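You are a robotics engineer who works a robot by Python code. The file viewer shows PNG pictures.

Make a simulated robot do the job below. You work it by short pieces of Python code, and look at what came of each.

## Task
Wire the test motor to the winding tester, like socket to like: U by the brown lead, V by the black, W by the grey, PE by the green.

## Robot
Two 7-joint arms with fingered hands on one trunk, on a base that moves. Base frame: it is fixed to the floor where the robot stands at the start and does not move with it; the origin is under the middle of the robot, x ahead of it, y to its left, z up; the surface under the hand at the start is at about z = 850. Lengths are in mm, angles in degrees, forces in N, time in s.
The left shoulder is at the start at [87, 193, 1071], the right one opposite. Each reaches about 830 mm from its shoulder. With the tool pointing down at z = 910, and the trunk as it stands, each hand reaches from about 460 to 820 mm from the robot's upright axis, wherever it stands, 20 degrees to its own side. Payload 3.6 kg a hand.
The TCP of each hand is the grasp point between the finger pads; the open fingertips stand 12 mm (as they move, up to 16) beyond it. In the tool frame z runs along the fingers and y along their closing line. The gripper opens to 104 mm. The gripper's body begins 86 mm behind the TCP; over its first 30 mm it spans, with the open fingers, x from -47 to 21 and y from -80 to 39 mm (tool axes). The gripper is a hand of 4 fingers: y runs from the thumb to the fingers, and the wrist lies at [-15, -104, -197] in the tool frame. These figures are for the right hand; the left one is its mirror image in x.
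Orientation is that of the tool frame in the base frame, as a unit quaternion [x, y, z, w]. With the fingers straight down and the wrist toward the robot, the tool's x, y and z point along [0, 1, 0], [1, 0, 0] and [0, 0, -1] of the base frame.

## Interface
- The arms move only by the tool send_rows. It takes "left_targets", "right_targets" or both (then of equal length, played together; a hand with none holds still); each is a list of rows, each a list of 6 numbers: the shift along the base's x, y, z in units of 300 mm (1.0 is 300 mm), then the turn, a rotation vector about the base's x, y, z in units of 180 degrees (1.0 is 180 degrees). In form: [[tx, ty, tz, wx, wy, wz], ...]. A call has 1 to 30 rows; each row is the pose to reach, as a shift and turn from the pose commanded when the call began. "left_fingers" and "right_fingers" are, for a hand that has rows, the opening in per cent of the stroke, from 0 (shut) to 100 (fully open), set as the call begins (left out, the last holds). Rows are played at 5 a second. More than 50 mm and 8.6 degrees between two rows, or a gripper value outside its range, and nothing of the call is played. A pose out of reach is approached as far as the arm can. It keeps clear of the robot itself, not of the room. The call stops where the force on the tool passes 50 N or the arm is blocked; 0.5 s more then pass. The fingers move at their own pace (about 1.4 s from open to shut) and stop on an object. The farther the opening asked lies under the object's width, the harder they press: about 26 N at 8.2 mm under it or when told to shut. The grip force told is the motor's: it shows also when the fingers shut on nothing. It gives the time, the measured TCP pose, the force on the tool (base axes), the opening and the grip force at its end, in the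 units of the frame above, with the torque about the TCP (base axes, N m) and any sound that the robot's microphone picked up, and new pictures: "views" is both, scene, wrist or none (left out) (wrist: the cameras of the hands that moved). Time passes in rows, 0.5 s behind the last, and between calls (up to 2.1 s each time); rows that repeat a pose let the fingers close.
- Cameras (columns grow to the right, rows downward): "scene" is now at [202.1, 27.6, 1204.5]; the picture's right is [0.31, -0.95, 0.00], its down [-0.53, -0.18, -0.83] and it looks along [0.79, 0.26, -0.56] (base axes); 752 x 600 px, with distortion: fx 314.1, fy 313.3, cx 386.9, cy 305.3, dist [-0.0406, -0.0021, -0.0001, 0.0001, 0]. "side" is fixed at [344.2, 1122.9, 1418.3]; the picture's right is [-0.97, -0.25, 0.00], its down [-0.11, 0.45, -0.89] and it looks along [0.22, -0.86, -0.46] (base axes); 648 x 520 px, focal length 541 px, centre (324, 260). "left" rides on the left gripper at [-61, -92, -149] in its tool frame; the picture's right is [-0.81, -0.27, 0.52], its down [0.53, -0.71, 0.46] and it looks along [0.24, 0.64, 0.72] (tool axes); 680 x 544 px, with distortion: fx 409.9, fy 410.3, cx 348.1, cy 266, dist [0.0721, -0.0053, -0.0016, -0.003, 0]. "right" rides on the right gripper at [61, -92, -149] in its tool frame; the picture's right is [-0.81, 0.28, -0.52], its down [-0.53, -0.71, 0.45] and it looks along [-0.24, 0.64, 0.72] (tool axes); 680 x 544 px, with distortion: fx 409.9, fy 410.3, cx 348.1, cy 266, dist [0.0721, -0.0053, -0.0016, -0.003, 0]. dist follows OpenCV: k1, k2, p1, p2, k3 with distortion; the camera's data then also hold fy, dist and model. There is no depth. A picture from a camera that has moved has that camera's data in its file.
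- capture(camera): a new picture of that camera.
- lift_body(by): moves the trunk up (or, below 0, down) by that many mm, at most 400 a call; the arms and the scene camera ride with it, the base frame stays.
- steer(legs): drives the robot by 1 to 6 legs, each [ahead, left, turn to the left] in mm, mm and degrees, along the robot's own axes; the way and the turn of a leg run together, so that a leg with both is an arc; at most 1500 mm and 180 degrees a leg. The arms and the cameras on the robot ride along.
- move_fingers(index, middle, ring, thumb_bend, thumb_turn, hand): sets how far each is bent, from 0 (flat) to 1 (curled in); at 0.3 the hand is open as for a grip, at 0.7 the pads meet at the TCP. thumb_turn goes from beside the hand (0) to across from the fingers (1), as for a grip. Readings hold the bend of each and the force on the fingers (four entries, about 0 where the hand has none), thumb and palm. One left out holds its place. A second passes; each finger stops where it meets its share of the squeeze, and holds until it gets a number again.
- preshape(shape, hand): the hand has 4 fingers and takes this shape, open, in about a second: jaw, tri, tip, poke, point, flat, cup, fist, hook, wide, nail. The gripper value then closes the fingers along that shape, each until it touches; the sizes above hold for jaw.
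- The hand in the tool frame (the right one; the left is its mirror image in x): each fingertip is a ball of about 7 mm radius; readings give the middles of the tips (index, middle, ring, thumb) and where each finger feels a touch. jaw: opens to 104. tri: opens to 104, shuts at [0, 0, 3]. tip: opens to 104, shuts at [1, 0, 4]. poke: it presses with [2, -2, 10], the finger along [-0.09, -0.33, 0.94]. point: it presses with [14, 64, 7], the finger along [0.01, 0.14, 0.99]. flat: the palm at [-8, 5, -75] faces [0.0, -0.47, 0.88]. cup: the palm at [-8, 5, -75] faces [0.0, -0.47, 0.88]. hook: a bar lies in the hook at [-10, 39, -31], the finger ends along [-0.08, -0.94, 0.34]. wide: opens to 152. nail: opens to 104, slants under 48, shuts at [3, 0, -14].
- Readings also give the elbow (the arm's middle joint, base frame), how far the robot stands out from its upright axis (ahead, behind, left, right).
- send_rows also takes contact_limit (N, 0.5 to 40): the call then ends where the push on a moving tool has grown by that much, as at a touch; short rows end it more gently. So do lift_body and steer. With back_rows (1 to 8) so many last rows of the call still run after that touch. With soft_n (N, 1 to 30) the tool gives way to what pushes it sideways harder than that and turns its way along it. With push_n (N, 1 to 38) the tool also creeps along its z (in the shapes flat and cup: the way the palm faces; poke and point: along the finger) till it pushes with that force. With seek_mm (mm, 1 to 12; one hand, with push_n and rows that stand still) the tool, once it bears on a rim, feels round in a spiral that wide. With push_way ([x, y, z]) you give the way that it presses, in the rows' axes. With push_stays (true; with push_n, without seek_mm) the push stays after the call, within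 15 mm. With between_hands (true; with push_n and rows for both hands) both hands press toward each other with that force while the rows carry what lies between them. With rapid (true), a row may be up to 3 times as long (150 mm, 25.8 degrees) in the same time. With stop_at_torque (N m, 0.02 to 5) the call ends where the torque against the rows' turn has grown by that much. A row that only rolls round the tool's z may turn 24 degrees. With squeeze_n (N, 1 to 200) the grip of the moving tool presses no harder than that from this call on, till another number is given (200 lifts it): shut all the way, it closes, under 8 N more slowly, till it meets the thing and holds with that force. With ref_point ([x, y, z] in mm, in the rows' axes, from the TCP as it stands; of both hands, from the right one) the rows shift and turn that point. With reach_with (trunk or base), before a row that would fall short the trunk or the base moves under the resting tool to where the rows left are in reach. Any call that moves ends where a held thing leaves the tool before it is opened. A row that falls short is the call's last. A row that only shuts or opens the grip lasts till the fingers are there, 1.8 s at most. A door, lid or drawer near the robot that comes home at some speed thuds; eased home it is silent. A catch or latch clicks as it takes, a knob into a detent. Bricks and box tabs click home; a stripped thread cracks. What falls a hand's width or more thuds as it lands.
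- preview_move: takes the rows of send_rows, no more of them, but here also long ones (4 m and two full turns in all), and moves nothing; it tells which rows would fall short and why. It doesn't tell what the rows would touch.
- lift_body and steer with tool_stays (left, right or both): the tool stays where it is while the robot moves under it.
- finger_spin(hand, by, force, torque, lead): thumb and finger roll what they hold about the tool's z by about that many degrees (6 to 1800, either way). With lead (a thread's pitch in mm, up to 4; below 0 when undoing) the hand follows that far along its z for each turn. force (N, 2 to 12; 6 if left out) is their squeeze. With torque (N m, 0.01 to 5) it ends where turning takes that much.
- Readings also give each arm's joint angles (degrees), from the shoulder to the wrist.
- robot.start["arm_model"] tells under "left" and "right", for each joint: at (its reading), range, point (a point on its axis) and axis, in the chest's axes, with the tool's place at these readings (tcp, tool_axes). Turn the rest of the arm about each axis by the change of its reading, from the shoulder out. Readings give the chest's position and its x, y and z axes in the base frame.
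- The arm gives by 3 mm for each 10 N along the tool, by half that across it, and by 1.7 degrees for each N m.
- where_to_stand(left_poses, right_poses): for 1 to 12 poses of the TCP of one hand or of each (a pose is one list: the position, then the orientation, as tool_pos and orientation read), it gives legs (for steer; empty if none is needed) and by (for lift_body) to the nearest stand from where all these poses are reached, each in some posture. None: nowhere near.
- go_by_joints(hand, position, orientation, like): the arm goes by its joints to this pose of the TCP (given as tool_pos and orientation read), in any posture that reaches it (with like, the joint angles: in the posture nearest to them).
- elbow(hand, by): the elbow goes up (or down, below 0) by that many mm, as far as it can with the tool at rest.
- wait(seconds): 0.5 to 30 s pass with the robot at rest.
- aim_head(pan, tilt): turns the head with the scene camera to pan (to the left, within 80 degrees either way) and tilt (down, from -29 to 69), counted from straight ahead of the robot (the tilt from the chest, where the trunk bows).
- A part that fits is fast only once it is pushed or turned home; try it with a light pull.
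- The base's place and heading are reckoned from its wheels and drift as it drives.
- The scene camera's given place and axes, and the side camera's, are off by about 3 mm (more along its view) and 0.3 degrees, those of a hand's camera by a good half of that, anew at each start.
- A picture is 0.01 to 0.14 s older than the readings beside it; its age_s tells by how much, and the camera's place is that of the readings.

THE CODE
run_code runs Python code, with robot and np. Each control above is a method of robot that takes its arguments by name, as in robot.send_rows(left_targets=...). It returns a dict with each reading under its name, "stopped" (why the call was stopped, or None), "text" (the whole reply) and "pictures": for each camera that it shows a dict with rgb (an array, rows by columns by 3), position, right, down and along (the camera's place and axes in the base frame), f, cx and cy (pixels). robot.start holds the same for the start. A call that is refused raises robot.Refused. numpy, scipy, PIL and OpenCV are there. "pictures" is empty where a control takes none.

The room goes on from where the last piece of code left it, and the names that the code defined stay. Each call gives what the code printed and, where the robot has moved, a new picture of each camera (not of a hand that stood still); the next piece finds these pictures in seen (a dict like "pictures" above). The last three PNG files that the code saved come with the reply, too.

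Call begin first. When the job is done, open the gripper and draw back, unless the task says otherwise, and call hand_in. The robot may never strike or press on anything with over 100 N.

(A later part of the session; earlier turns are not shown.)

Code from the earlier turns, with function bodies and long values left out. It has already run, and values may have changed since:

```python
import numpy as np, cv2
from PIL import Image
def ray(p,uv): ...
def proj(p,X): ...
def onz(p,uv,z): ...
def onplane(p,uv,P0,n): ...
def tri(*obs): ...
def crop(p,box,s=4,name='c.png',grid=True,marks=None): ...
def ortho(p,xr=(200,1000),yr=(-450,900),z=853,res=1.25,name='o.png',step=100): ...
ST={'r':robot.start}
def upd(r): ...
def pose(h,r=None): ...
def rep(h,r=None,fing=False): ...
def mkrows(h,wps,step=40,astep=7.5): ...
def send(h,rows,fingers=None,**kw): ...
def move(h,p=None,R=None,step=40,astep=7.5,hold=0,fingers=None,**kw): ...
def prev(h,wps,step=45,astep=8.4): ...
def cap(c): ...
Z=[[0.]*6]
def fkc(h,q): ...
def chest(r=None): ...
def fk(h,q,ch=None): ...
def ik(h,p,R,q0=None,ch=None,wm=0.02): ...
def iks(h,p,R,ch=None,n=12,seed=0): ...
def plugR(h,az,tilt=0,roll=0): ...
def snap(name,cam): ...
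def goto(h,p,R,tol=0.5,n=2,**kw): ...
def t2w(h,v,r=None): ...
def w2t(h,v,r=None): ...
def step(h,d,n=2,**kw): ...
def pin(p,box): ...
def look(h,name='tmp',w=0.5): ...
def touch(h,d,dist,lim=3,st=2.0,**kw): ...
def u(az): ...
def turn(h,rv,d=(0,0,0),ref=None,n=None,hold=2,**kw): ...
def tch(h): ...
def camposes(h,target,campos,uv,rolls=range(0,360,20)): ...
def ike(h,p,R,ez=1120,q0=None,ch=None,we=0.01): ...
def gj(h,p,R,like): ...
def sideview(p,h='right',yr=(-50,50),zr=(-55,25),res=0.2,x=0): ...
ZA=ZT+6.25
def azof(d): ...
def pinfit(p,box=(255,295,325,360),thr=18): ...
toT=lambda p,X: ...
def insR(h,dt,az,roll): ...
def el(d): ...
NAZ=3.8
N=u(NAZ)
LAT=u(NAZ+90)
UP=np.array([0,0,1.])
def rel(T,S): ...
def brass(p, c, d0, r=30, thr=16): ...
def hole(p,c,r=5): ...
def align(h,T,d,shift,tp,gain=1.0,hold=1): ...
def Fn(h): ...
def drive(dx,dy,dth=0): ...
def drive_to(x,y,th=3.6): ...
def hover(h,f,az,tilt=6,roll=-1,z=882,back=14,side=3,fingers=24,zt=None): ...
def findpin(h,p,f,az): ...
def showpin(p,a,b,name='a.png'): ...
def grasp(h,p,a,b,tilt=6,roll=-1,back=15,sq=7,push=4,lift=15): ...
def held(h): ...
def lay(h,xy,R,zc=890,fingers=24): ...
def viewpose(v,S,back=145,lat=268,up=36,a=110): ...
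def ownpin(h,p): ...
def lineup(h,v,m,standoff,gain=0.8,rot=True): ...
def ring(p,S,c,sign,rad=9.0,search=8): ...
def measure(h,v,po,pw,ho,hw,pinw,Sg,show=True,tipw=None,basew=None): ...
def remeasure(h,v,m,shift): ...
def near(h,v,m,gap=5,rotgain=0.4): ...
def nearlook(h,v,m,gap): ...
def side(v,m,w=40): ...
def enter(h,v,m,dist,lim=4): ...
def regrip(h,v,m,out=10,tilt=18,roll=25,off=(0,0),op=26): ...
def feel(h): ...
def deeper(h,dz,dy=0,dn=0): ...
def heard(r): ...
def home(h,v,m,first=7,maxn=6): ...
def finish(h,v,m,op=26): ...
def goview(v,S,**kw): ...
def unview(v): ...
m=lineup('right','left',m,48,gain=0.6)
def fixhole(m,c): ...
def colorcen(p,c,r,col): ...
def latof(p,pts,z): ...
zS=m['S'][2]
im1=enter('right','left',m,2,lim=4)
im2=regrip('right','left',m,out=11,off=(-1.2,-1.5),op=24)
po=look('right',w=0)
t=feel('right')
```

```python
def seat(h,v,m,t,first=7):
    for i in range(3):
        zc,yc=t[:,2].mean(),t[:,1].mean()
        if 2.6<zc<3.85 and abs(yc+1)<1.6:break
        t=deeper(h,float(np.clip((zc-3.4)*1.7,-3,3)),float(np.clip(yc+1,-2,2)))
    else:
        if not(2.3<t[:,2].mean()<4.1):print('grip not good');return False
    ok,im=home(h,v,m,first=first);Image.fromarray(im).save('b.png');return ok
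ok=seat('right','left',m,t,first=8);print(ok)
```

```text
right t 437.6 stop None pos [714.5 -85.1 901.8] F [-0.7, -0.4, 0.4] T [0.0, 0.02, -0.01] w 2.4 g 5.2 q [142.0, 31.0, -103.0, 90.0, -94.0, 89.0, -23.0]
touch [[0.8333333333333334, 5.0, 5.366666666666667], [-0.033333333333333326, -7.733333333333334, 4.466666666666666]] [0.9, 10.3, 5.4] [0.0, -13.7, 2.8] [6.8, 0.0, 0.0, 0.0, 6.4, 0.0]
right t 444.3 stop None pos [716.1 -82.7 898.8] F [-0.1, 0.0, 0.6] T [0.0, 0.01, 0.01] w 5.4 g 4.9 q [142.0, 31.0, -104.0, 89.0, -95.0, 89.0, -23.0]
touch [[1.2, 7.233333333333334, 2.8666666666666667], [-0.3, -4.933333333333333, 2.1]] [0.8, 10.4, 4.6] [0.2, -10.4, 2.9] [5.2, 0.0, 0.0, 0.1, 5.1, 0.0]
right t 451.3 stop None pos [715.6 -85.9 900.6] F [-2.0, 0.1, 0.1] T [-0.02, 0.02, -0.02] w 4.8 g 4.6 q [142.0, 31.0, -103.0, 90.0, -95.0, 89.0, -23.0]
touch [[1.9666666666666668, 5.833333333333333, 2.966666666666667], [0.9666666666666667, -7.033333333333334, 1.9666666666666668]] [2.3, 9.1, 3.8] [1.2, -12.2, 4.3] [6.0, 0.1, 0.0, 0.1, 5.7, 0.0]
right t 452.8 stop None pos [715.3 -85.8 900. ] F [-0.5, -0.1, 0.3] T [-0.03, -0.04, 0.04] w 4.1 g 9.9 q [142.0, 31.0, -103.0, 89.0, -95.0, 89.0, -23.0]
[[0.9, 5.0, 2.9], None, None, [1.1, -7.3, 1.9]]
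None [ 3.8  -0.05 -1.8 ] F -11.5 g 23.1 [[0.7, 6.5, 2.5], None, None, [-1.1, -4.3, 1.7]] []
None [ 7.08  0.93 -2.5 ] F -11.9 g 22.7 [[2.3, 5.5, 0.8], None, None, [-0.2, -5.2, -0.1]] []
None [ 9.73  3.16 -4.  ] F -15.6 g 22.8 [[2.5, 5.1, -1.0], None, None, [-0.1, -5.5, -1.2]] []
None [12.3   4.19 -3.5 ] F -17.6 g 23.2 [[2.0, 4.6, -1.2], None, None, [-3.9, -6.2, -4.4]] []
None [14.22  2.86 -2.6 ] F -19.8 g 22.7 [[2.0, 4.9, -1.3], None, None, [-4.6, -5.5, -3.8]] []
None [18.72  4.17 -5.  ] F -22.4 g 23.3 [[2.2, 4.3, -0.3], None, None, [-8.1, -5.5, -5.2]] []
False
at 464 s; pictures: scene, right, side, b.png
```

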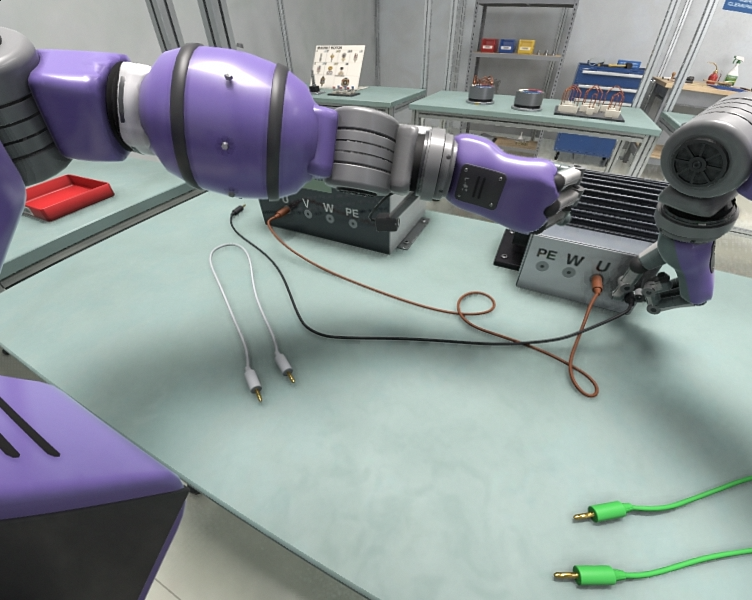

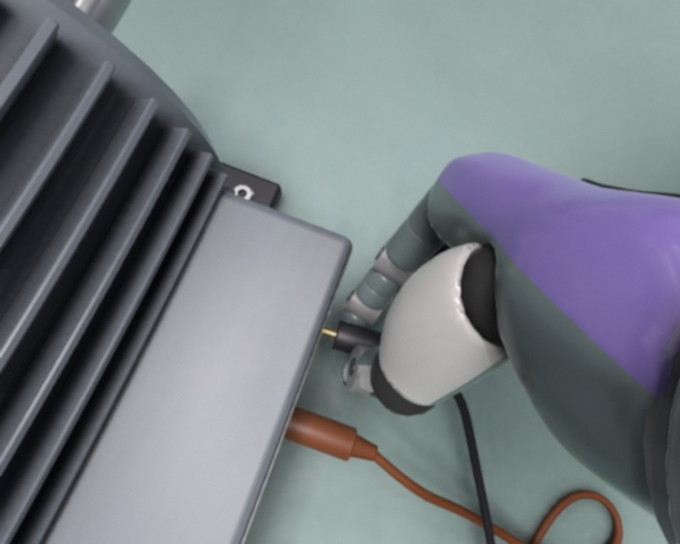

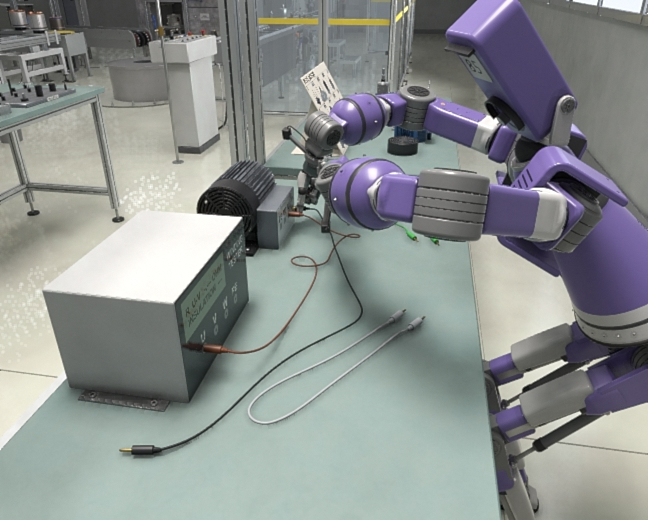

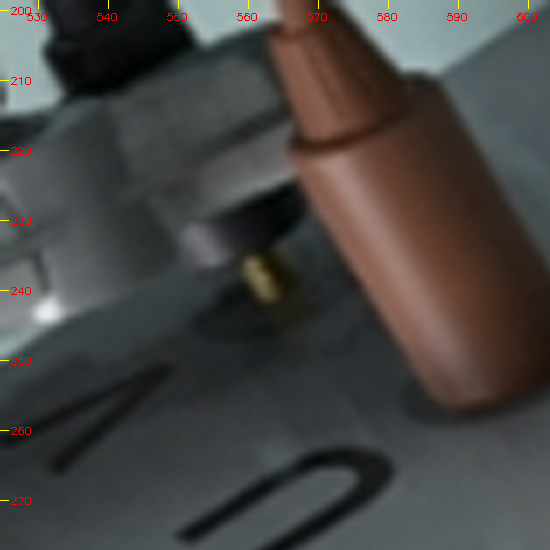

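```python
rep('right',fing=True);print(ST['r'].get('right_mean force'))
turn('right',[0,0,0],-11*N,n=4,hold=1);print(Fn('right'),ST['r']['right_mean force']);rep('right',fing=True);print(tch('right'))
send('right',Z*5,fingers=24);rep('right');im=side('left',m);po=look('right',w=0)
Image.fromarray(np.hstack([im,crop(po,(290,290,400,400),5,None)[:550]])).save('a.png')
```

```text
right t 463.6 stop None pos [733.7 -80.4 895. ] F [-22.5, 5.3, -2.0] T [-0.02, 0.01, -0.19] w 2.9 g 22.6 q [141.0, 28.0, -104.0, 83.0, -95.0, 88.0, -26.0]
   tips [[1.2, 7.5, 4.3], [-7.7, -2.1, -59.1], [-25.3, -4.2, -65.5], [-9.8, -7.3, 0.7]] ff [19.2, 0.0, 0.1, 0.0, 21.5, 0.0] bend [0.7, 1.0, 1.0, 0.68, 1.0]
[-23.04, 4.48, -1.49]
-1.356794401765371 [-1.84, 7.23, -1.68]
right t 465.5 stop None pos [730.  -81.8 894.5] F [-1.0, 8.2, -1.6] T [-0.02, 0.04, -0.11] w 3.0 g 22.9 q [141.0, 29.0, -103.0, 85.0, -95.0, 88.0, -25.0]
   tips [[2.3, 6.1, 3.1], [-7.7, -2.1, -59.1], [-25.3, -4.2, -65.5], [-7.2, -8.6, 1.7]] ff [20.4, 0.0, 0.1, 0.0, 22.3, 0.0] bend [0.7, 1.0, 1.0, 0.68, 1.0]
[[2.3, 5.4, -2.1], None, None, [-4.2, -6.0, -5.3]]
right t 468.6 stop None pos [729.5 -81.1 894.4] F [-0.1, 0.9, -0.6] T [-0.04, 0.01, 0.01] w 24.8 g 0.1 q [141.0, 29.0, -103.0, 85.0, -95.0, 88.0, -25.0]
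at 469 s; pictures: scene, right, side, a.png
```

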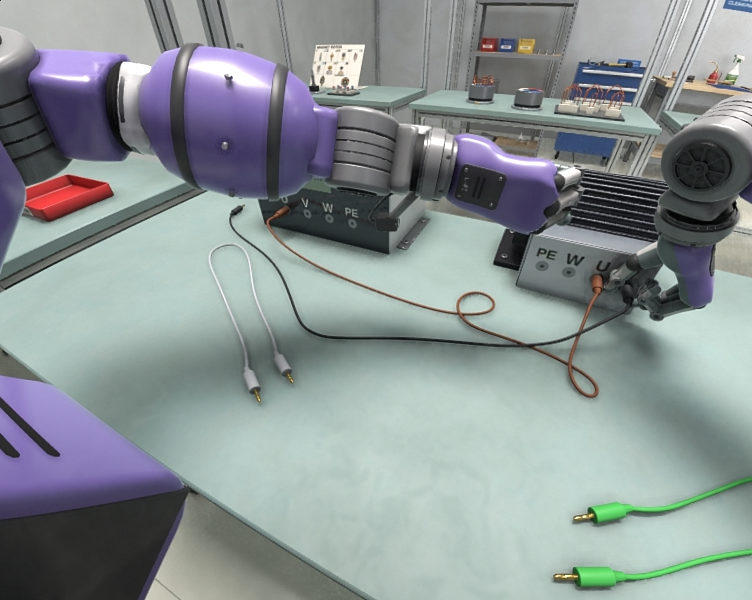

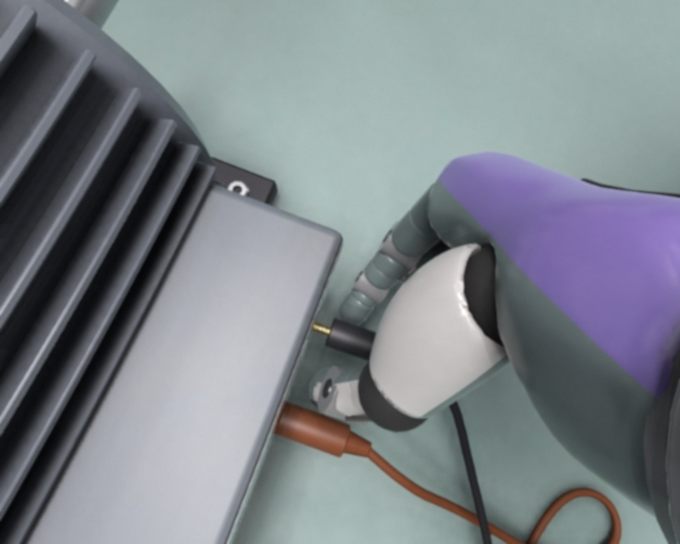

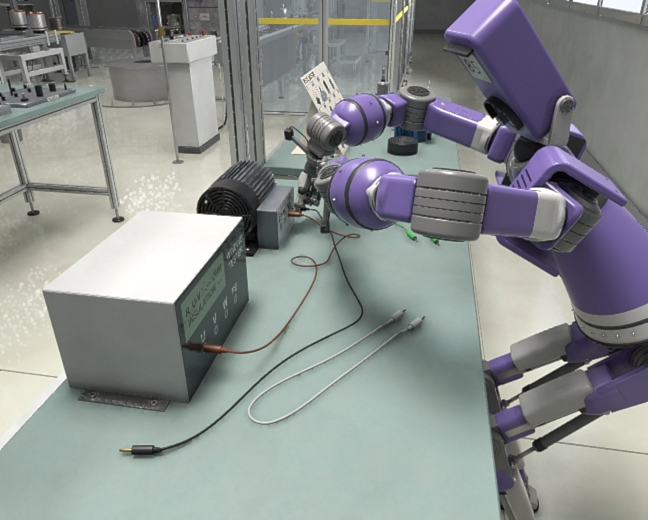

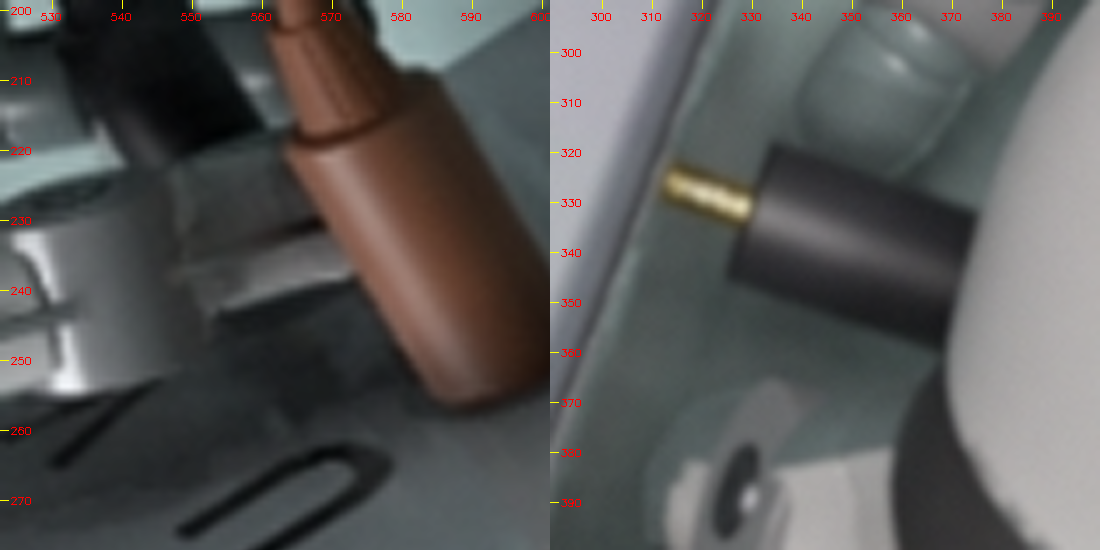

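```python
R1=plugR('right',NAZ,18,25);Ax=np.array([714.5,-85,900.7])+R1.apply([0.5,-1,3.4]);e=rel(m['S'],Ax);print(e)
Rt=plugR('right',NAZ,45,20);G=m['S']+e[1]*LAT+e[2]*UP-(8+28+7)*N
turn('right',[0,0,0],-12*N+4*UP-2*LAT,n=3,hold=0)
print(prev('right',[(G-Rt.apply([0,-1,3.4]),Rt)])['text'])
r=move('right',G-Rt.apply([0,-1,3.4]),Rt,step=3,astep=3,hold=1,contact_limit=4);rep('right');print(r['right_elbow'])
pw=look('left');po=look('right',w=0)
Image.fromarray(np.hstack([crop(pw,(490,150,600,260),6,None),crop(po,(270,280,380,390),6,None)])).save('a.png')
```

```text
[-28.66  -1.    -3.49]
every row is in reach
right fingertips at the last pose, as now bent (base frame): [[704.0, -103.0, 892.0], [660.0, -94.0, 927.0], [643.0, -90.0, 923.0], [700.0, -66.0, 905.0]]
right t 472.5 stop None pos [699.5 -85.7 899.8] F [0.3, 0.4, -0.4] T [-0.03, 0.03, 0.0] w 24.8 g 0.1 q [142.0, 32.0, -109.0, 112.0, -120.0, 93.0, 14.0]
[470.5, -315.0, 1122.8]
at 473 s; pictures: scene, right, side, a.png
```

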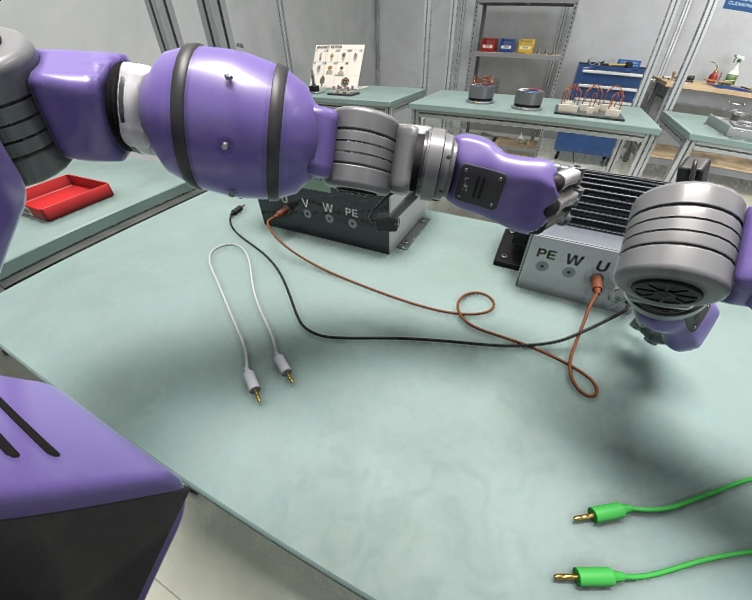

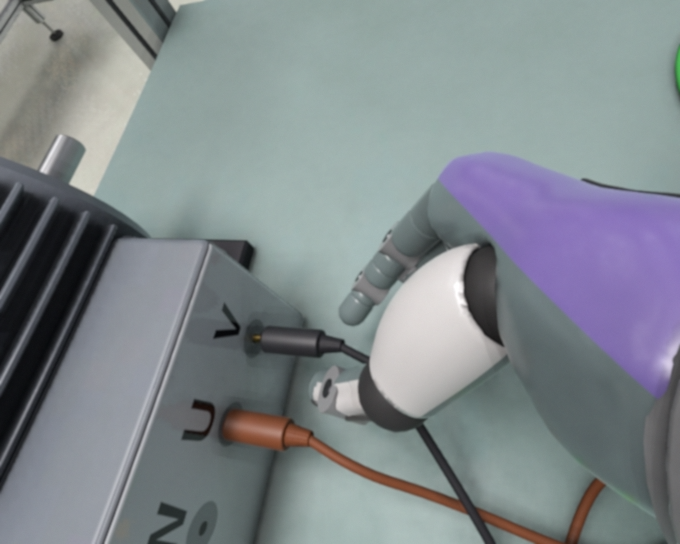

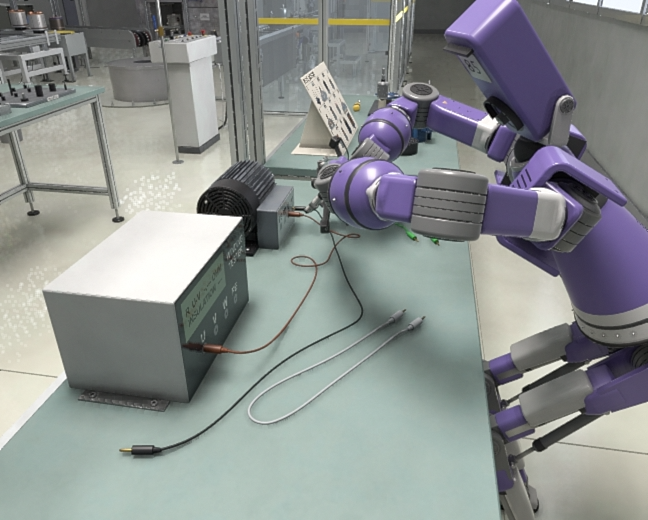

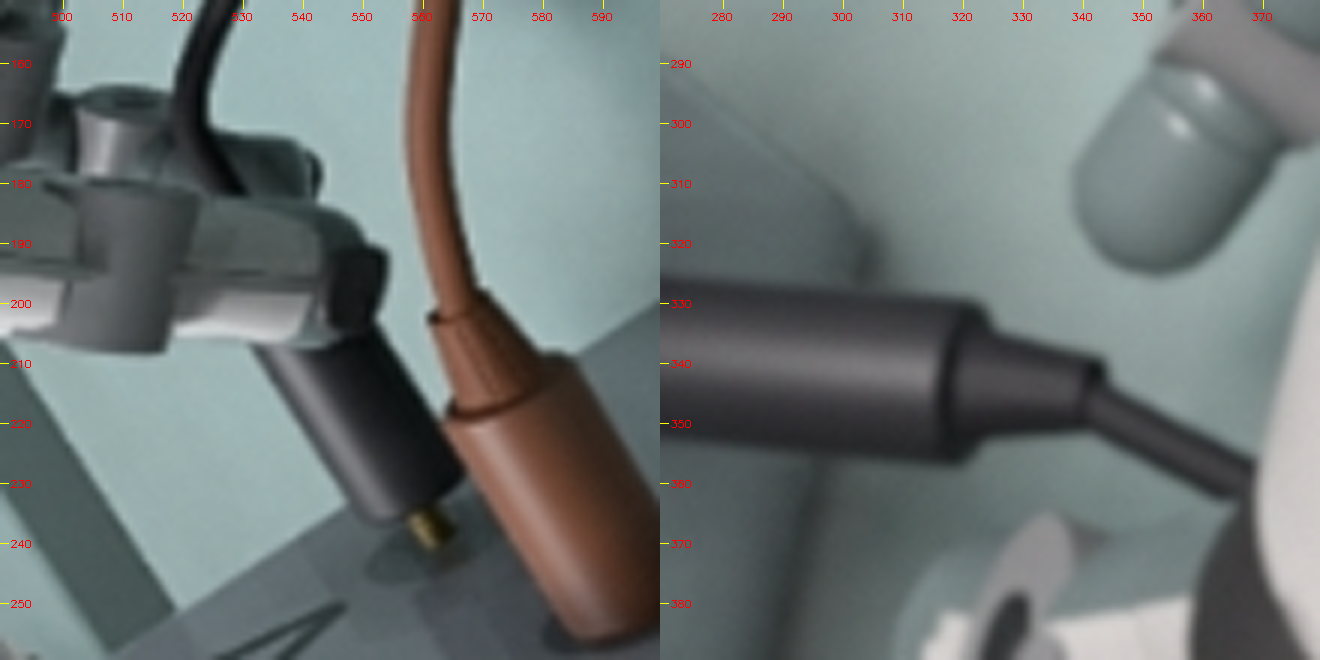

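```python
print(proj(po,po['tp']+po['tR'].apply([0.5,-1,3.4])))
turn('right',[0,0,0],2.5*N,hold=1)
t=feel('right');pw=look('left');po=look('right',w=0)
Image.fromarray(np.hstack([crop(pw,(490,150,600,260),6,None),crop(po,(270,280,380,390),6,None)])).save('a.png')
```

```text
[342.12 346.4 ]
right t 478.5 stop None pos [700.8 -86.  900.8] F [-1.1, 0.9, 0.6] T [0.05, 0.01, -0.02] w 1.6 g 4.6 q [143.0, 31.0, -110.0, 111.0, -119.0, 92.0, 14.0]
touch [[2.1333333333333333, 4.266666666666667, 3.8000000000000003], [0.7666666666666666, -3.1, 4.166666666666667]] [0.6, 8.1, 4.7] [0.3, -9.2, 2.9] [4.0, 0.1, 0.1, 0.0, 4.4, 0.0]
at 479 s; pictures: scene, right, side, a.png
```

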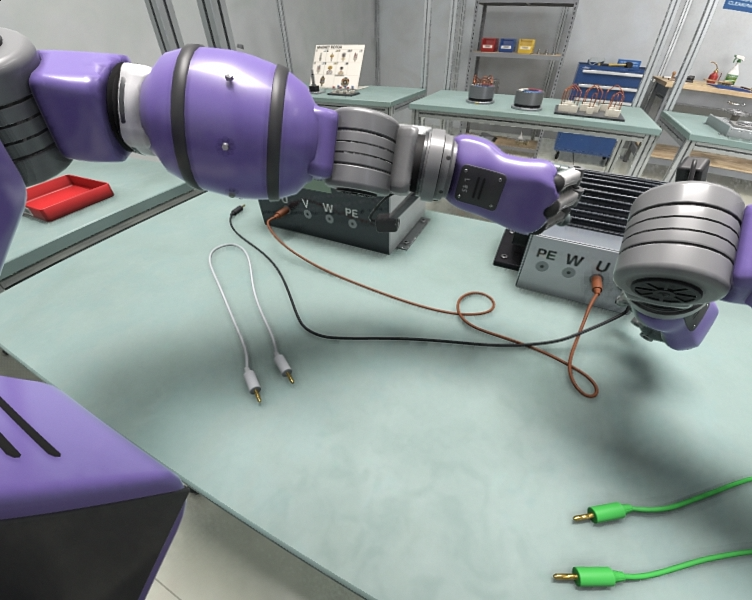

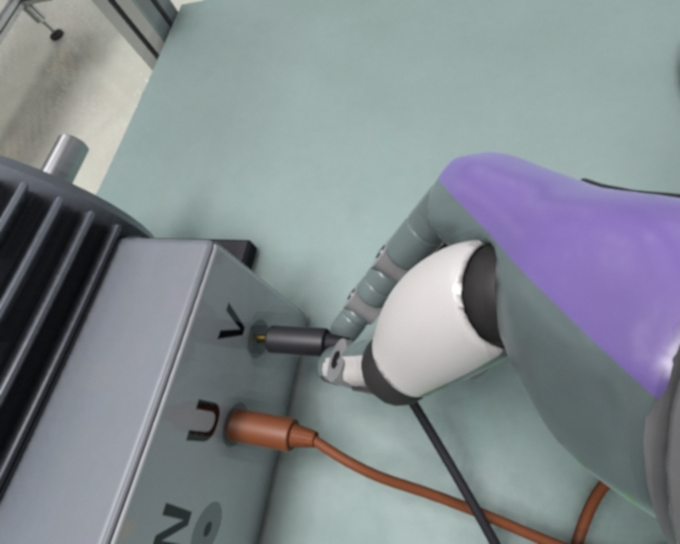

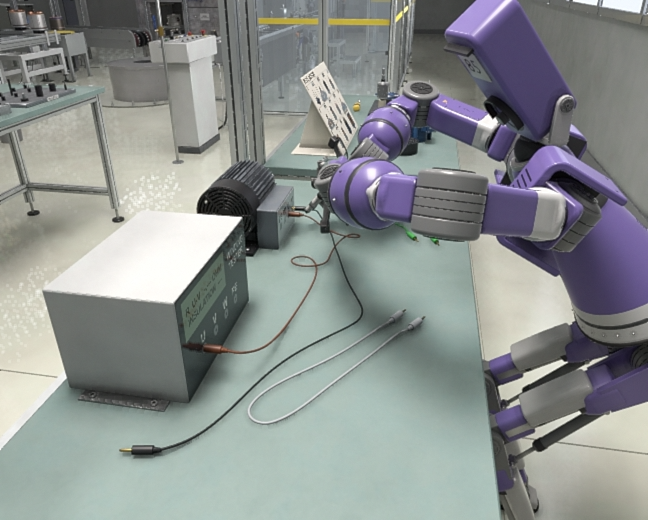

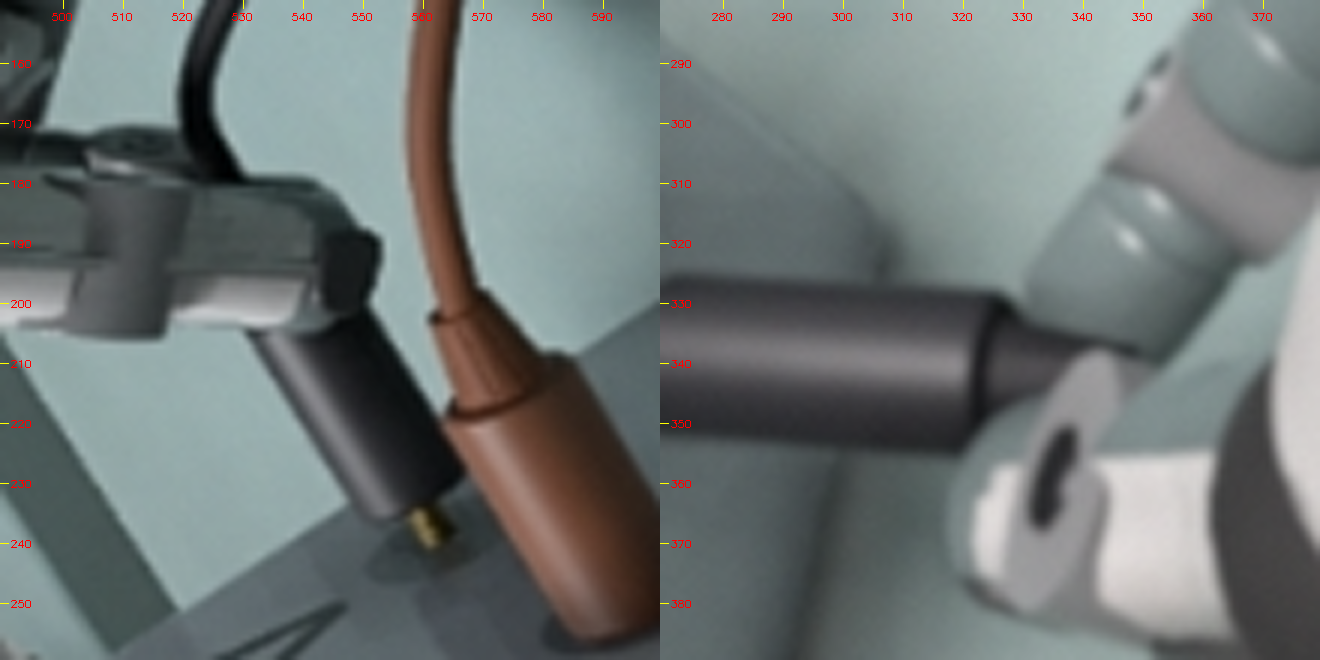

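```python
def home2(h,v,m,first=6,maxn=9,sq=18,Fmax=30,stp=3):
    r=send(h,Z*8,squeeze_n=sq);rep(h);print(tch(h));p0=pose(h)[0];snapd=False
    for i in range(maxn):
        r=touch(h,N,first if i==0 else stp,lim=16,st=1.2);hd=heard(r);st=r['stopped'];r2=upd(robot.wait(seconds=0.6));hd+=heard(r2)
        Fv=np.array(r2.get(h+'_mean force',r2[h+'_ft_force']));F=Fv@N;tc=tch(h)
        print(st,rel(p0,pose(h)[0]),'F',rel(np.zeros(3),Fv),'g',r2[h+'_gripper_force'],tc and [tc[0],tc[3]],hd)
        if hd:snapd=True
        if hd or F<-Fmax or r2[h+'_gripper_force']<8 or np.hypot(Fv@LAT,Fv[2])>8:break
    im=side(v,m);po=look(h,w=0);c=proj(po,m['S']-25*N);Image.fromarray(np.hstack([im,crop(po,(c[0]-56,c[1]-56,c[0]+56,c[1]+56),5,None)[:550]])).save('b.png')
    return snapd
print(home2('right','left',m))
```

```text
right t 480.7 stop None pos [700.9 -85.8 900.6] F [-0.3, 1.3, -0.1] T [0.01, 0.03, -0.04] w 2.7 g 18.6 q [143.0, 31.0, -110.0, 111.0, -119.0, 92.0, 14.0]
[[1.3, 4.4, 3.3], None, None, [0.7, -2.7, 1.9]]
None [ 2.71  0.02 -0.7 ] F [-10.83   0.45   0.05] g 18.1 [[1.5, 4.0, 2.9], [0.3, -3.0, 2.8]] []
None [ 3.32  0.18 -1.3 ] F [-14.41   0.67  -0.05] g 18.2 [[2.1, 4.4, 4.0], [-1.4, -1.4, 0.4]] []
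None [ 6.26 -0.82 -1.8 ] F [-19.32   0.27  -0.27] g 17.7 [[1.9, 4.8, 3.9], [-1.0, -4.1, 0.7]] []
None [ 6.72 -1.45 -0.9 ] F [-23.12   0.57  -0.04] g 17.8 [[3.1, 4.7, 3.6], [-1.7, -2.7, 2.1]] []
None [11.41 -0.26 -1.6 ] F [-18.28   0.03  -0.36] g 17.9 [[2.4, 3.9, 3.5], [-1.4, -3.2, 1.4]] ['heard: snap']
True
at 489 s; pictures: scene, right, side, b.png
```

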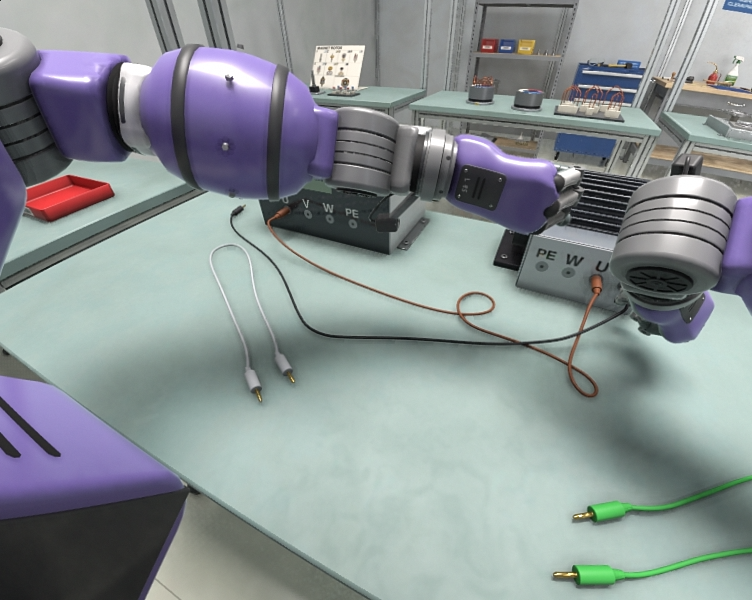

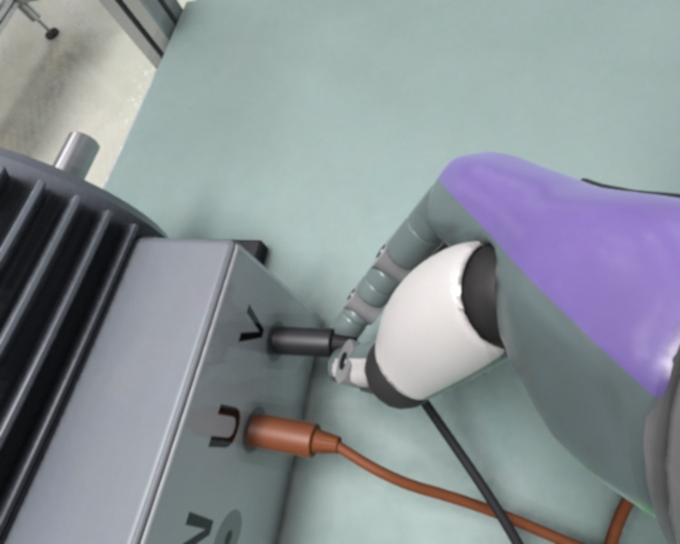

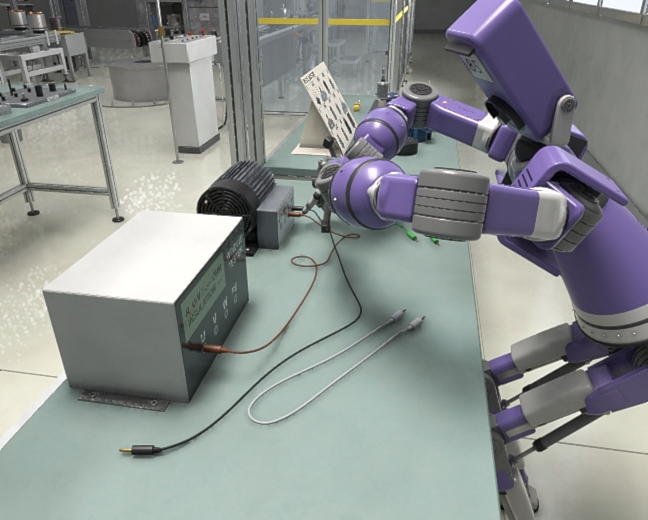

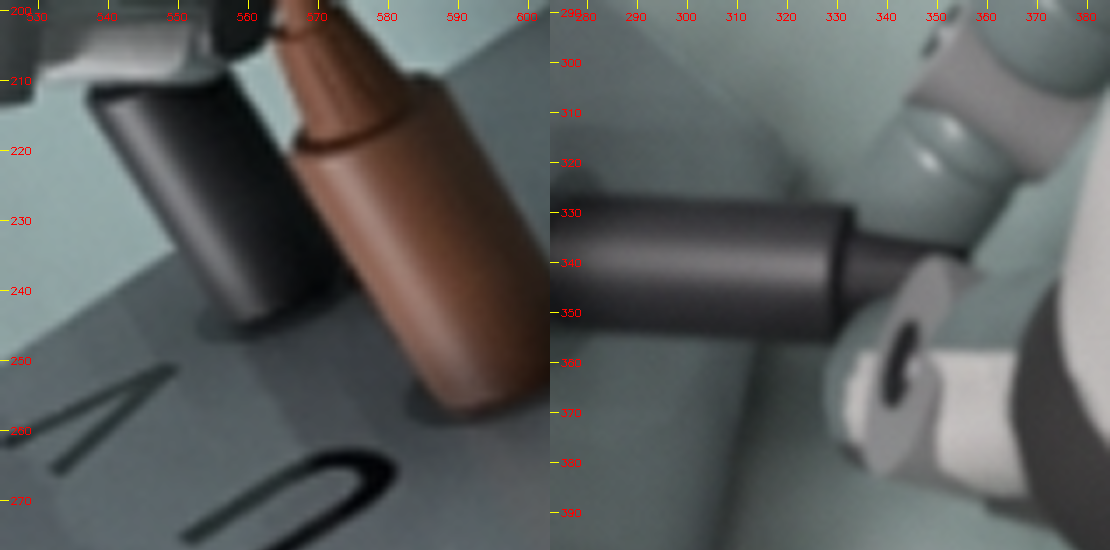

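```python
def finish(h,v,m,op=24):
    F=Fn(h)
    for i in range(4):
        if F>1.8:break
        turn(h,[0,0,0],-min(9,(3.0-F)/1.8)*N,n=3,hold=1);F=Fn(h);print('pull',round(F,1),heard(ST['r']))
    im1=side(v,m)
    turn(h,[0,0,0],(F+0.5)/1.8*N,n=1,hold=1)
    send(h,Z*5,fingers=op)
    R=pose(h)[1];zt=-R.apply([0,0,1]);zt=zt-(zt@N)*N;zt/=np.linalg.norm(zt)
    turn(h,[0,0,0],20*zt-5*N,n=3,hold=0);turn(h,[0,0,0],-15*N+45*UP,n=3,hold=1);rep(h)
    im2=side(v,m);po=look(h,w=0);c=proj(po,m['S']-15*N);im3=crop(po,(c[0]-55,c[1]-55,c[0]+55,c[1]+55),5,None)
    hh=min(x.shape[0] for x in(im1,im2,im3));Image.fromarray(np.hstack([x[:hh] for x in(im1,im2,im3)])).save('a.png')
finish('right','left',m)
unview('left')
move('right',[640,-90,1040],plugR('right',25,7,12));rep('right')
```

```text
pull -1.0 []
pull -0.1 []
pull 2.6 []
right t 500.4 stop None pos [688.7 -93.4 967. ] F [0.0, 0.2, -0.1] T [-0.03, 0.0, -0.01] w 27.3 g 0.0 q [150.0, 34.0, -106.0, 113.0, -112.0, 96.0, 10.0]
left t 503.1 stop None pos [ 574.2  180.  1170. ] F [-0.7, -0.1, 0.2] T [-0.03, 0.01, 0.03] w 0.2 g 0.1 q [25.0, 114.0, 25.0, 113.0, 14.0, 43.0, 9.0]
[188.8, 470.5, 1178.9]
right t 504.8 stop None pos [ 640.4  -91.3 1039.5] F [-0.6, 0.0, 0.3] T [0.01, -0.02, -0.01] w 27.3 g 0.1 q [158.0, 29.0, -98.0, 92.0, -85.0, 109.0, -50.0]
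at 505 s; pictures: scene, right, left, side, a.png
```

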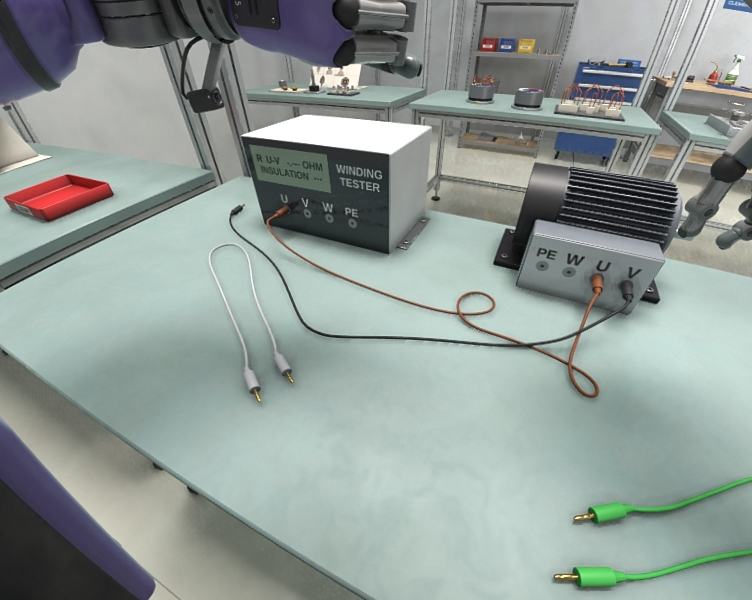

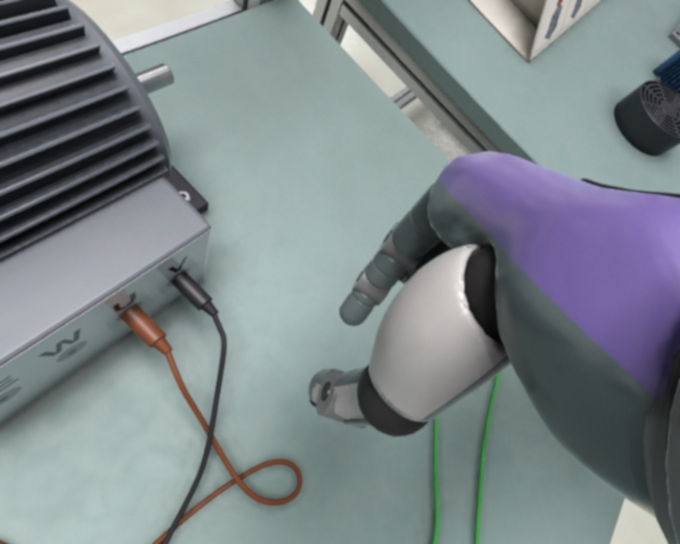

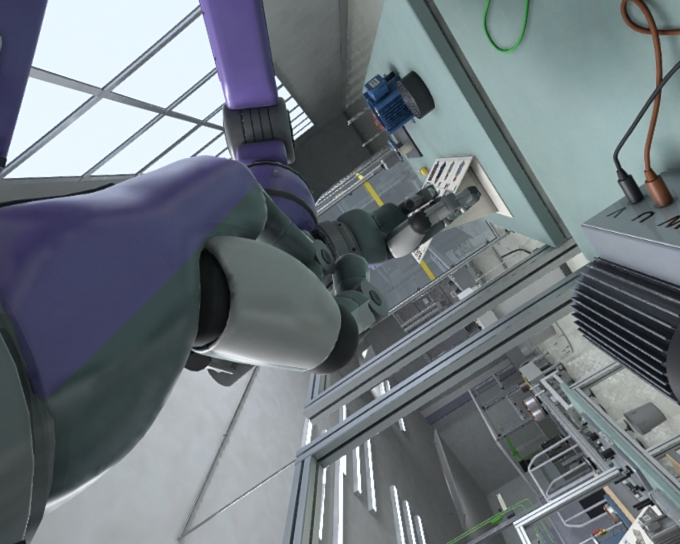

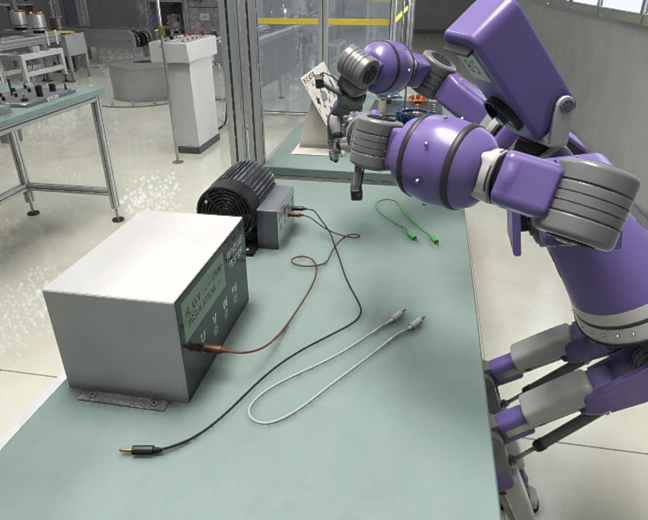

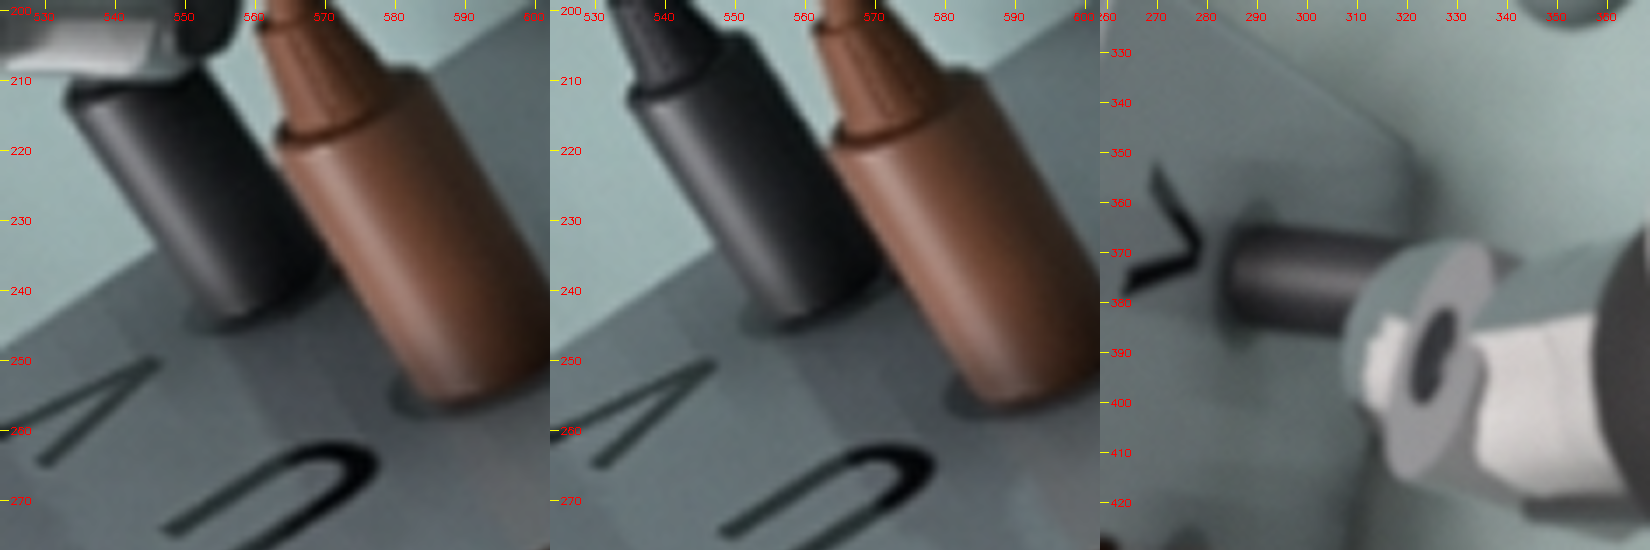

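```python
drive_to(35,670);r=upd(robot.aim_head(pan=0,tilt=42));s=r['pictures']['scene'];rep('right');p=look('right')
ortho(s,xr=(300,850),yr=(150,850),res=0.8,name='a.png');
```

```text
drive None [39.8, 669.5, 4.8]
right t 512.3 stop None pos [ 594.8  591.5 1036.7] F [0.6, 0.7, -0.1] T [-0.03, 0.0, -0.01] w 27.3 g 0.1 q [158.0, 29.0, -98.0, 93.0, -85.0, 109.0, -50.0]
at 513 s; pictures: scene, right, left, side, a.png
```

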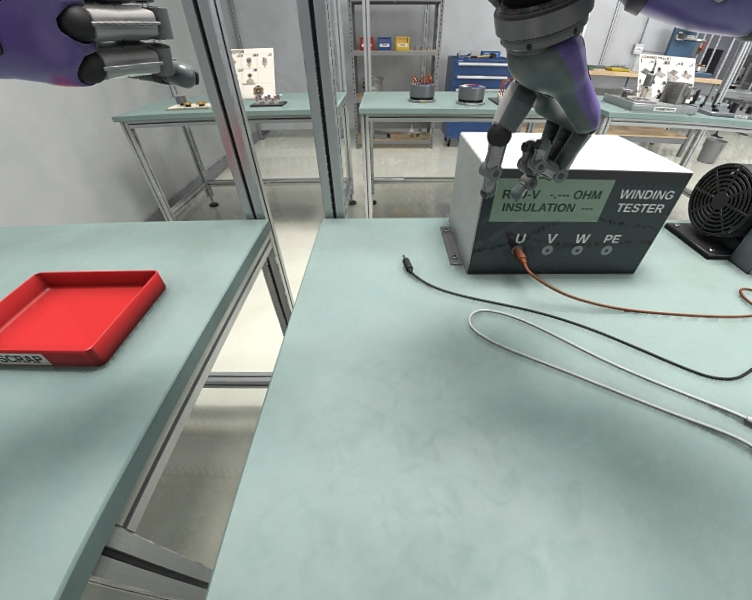

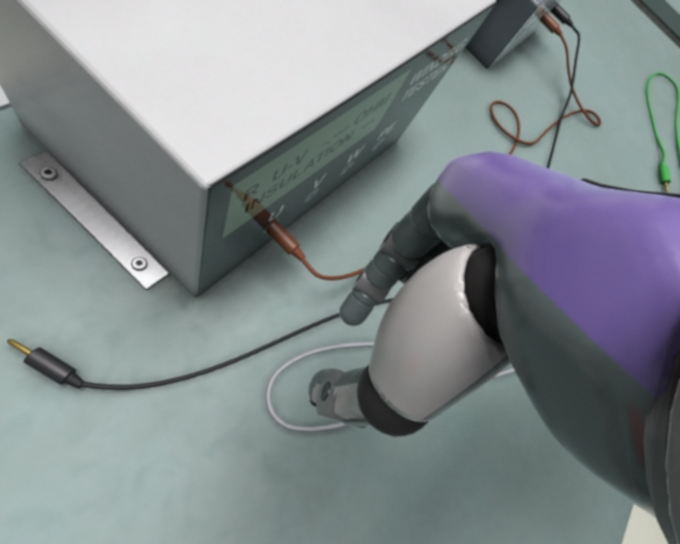

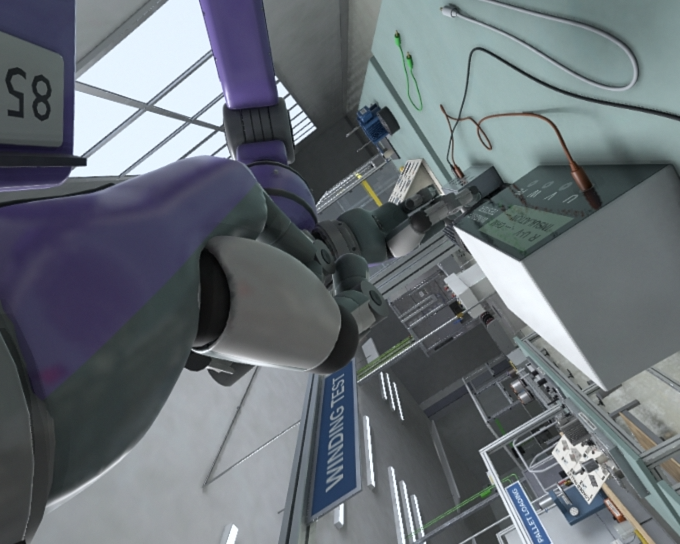

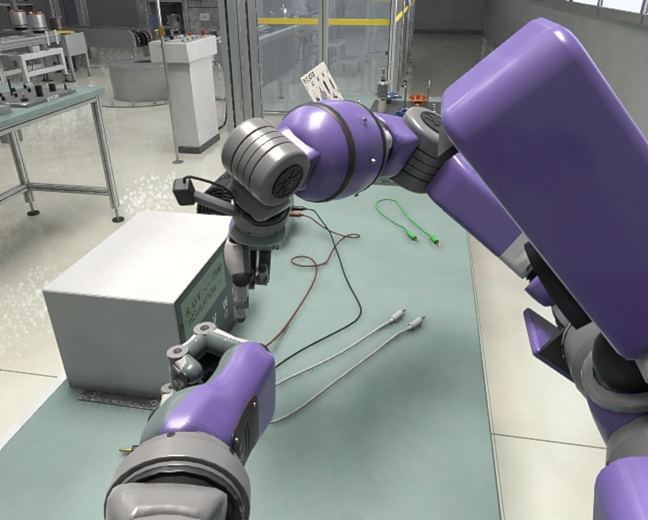

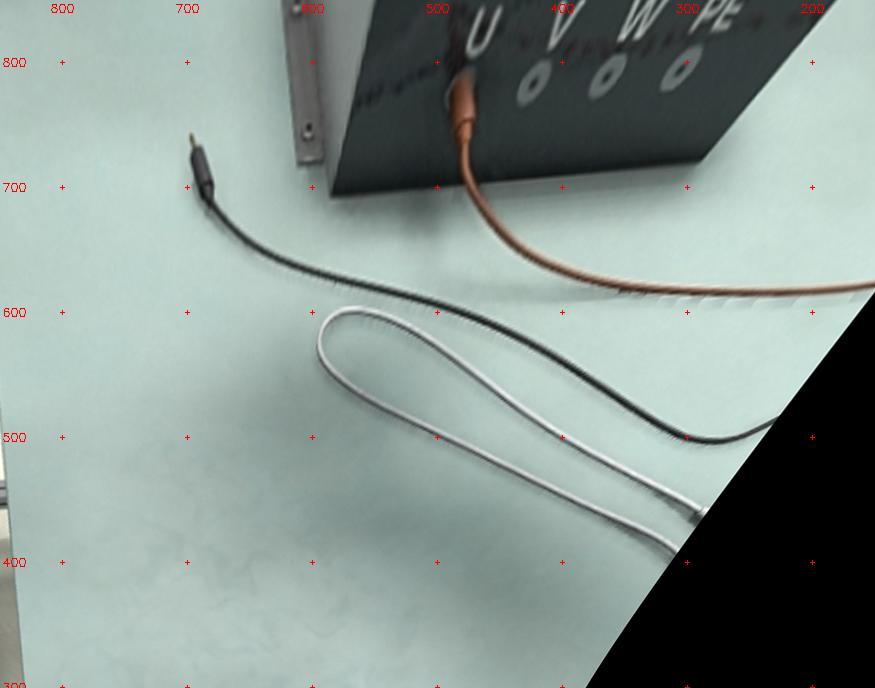

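```python
move('left',pose('left')[0]+[-30,90,10],None)
t=onz(p,(8,341),ZA);f=onz(p,(30,354),ZA);rr=onz(p,(68,375),ZA);az=azof(t-rr);print(t,f,az)
move('right',[620,690,990],plugR('right',az,7,0),fingers=24)
p=hover('right',f,az,tilt=7,roll=0,zt=930);a,b=findpin('right',p,f,az);showpin(p,a,b)
p=grasp('right',p,a,b,roll=0,tilt=7);print(pinfit(p));assert held('right')
```

```text
[733.68 706.69 856.75] [718.45 701.94 856.75] 18.39303798235746
right t 517.5 stop None pos [702.1 699.4 882.9] F [0.7, 0.0, -0.6] T [-0.02, -0.02, 0.02] w 27.3 g 0.0 q [133.0, -5.0, -101.0, 48.0, -110.0, 104.0, -53.0]
plug [736.46 705.41 856.75] [718.83 700.26 856.75] 16.3 18.4
corr [ 1.53 -5.21  0.  ] [ 0.21  0.   -2.18]
right t 521.5 stop stopped in row 8 (right hand): the force on the tool changed by as much as was asked; the commanded pose now lies on the row's line, as far along as the tool got pos [705.4 693.3 862.3] F [-0.3, 1.1, -0.4] T [-0.01, 0.0, 0.02] w 22.8 g 7.9 q [131.0, -5.0, -102.0, 47.0, -110.0, 103.0, -51.0]
[[1.6, 5.9, 3.0], None, None, [0.4, -6.4, 3.0]]
right t 524.6 stop None pos [705.3 693.5 862. ] F [1.0, 0.6, 3.8] T [-0.01, -0.01, -0.01] w 16.4 g 7.0 q [131.0, -5.0, -102.0, 47.0, -110.0, 103.0, -51.0]
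[[0.5, 6.0, 3.6], None, None, [0.3, -7.9, 3.4]] [4.9, 0.0, 0.0, 0.1, 5.1, 0.0]
None
right t 526.0 stop None pos [704.5 694.4 873.9] F [1.6, 0.3, -0.6] T [0.02, -0.01, -0.03] w 16.4 g 6.9 q [132.0, -5.0, -102.0, 47.0, -110.0, 104.0, -52.0]
   tips [[1.4, 11.7, 2.6], [-8.0, -1.8, -58.3], [-24.6, -4.2, -65.6], [0.2, -12.3, 2.6]] ff [3.9, 0.1, 0.0, 0.1, 3.7, 0.0] bend [0.69, 1.0, 1.0, 0.64, 1.0]
[[1.4, 6.0, 4.1], None, None, [0.1, -6.5, 4.5]]
(array([277.78, 318.75]), array([315.25, 336.52]), np.float64(25.366635115896106))
at 526 s; pictures: scene, right, left, side, a.png
```

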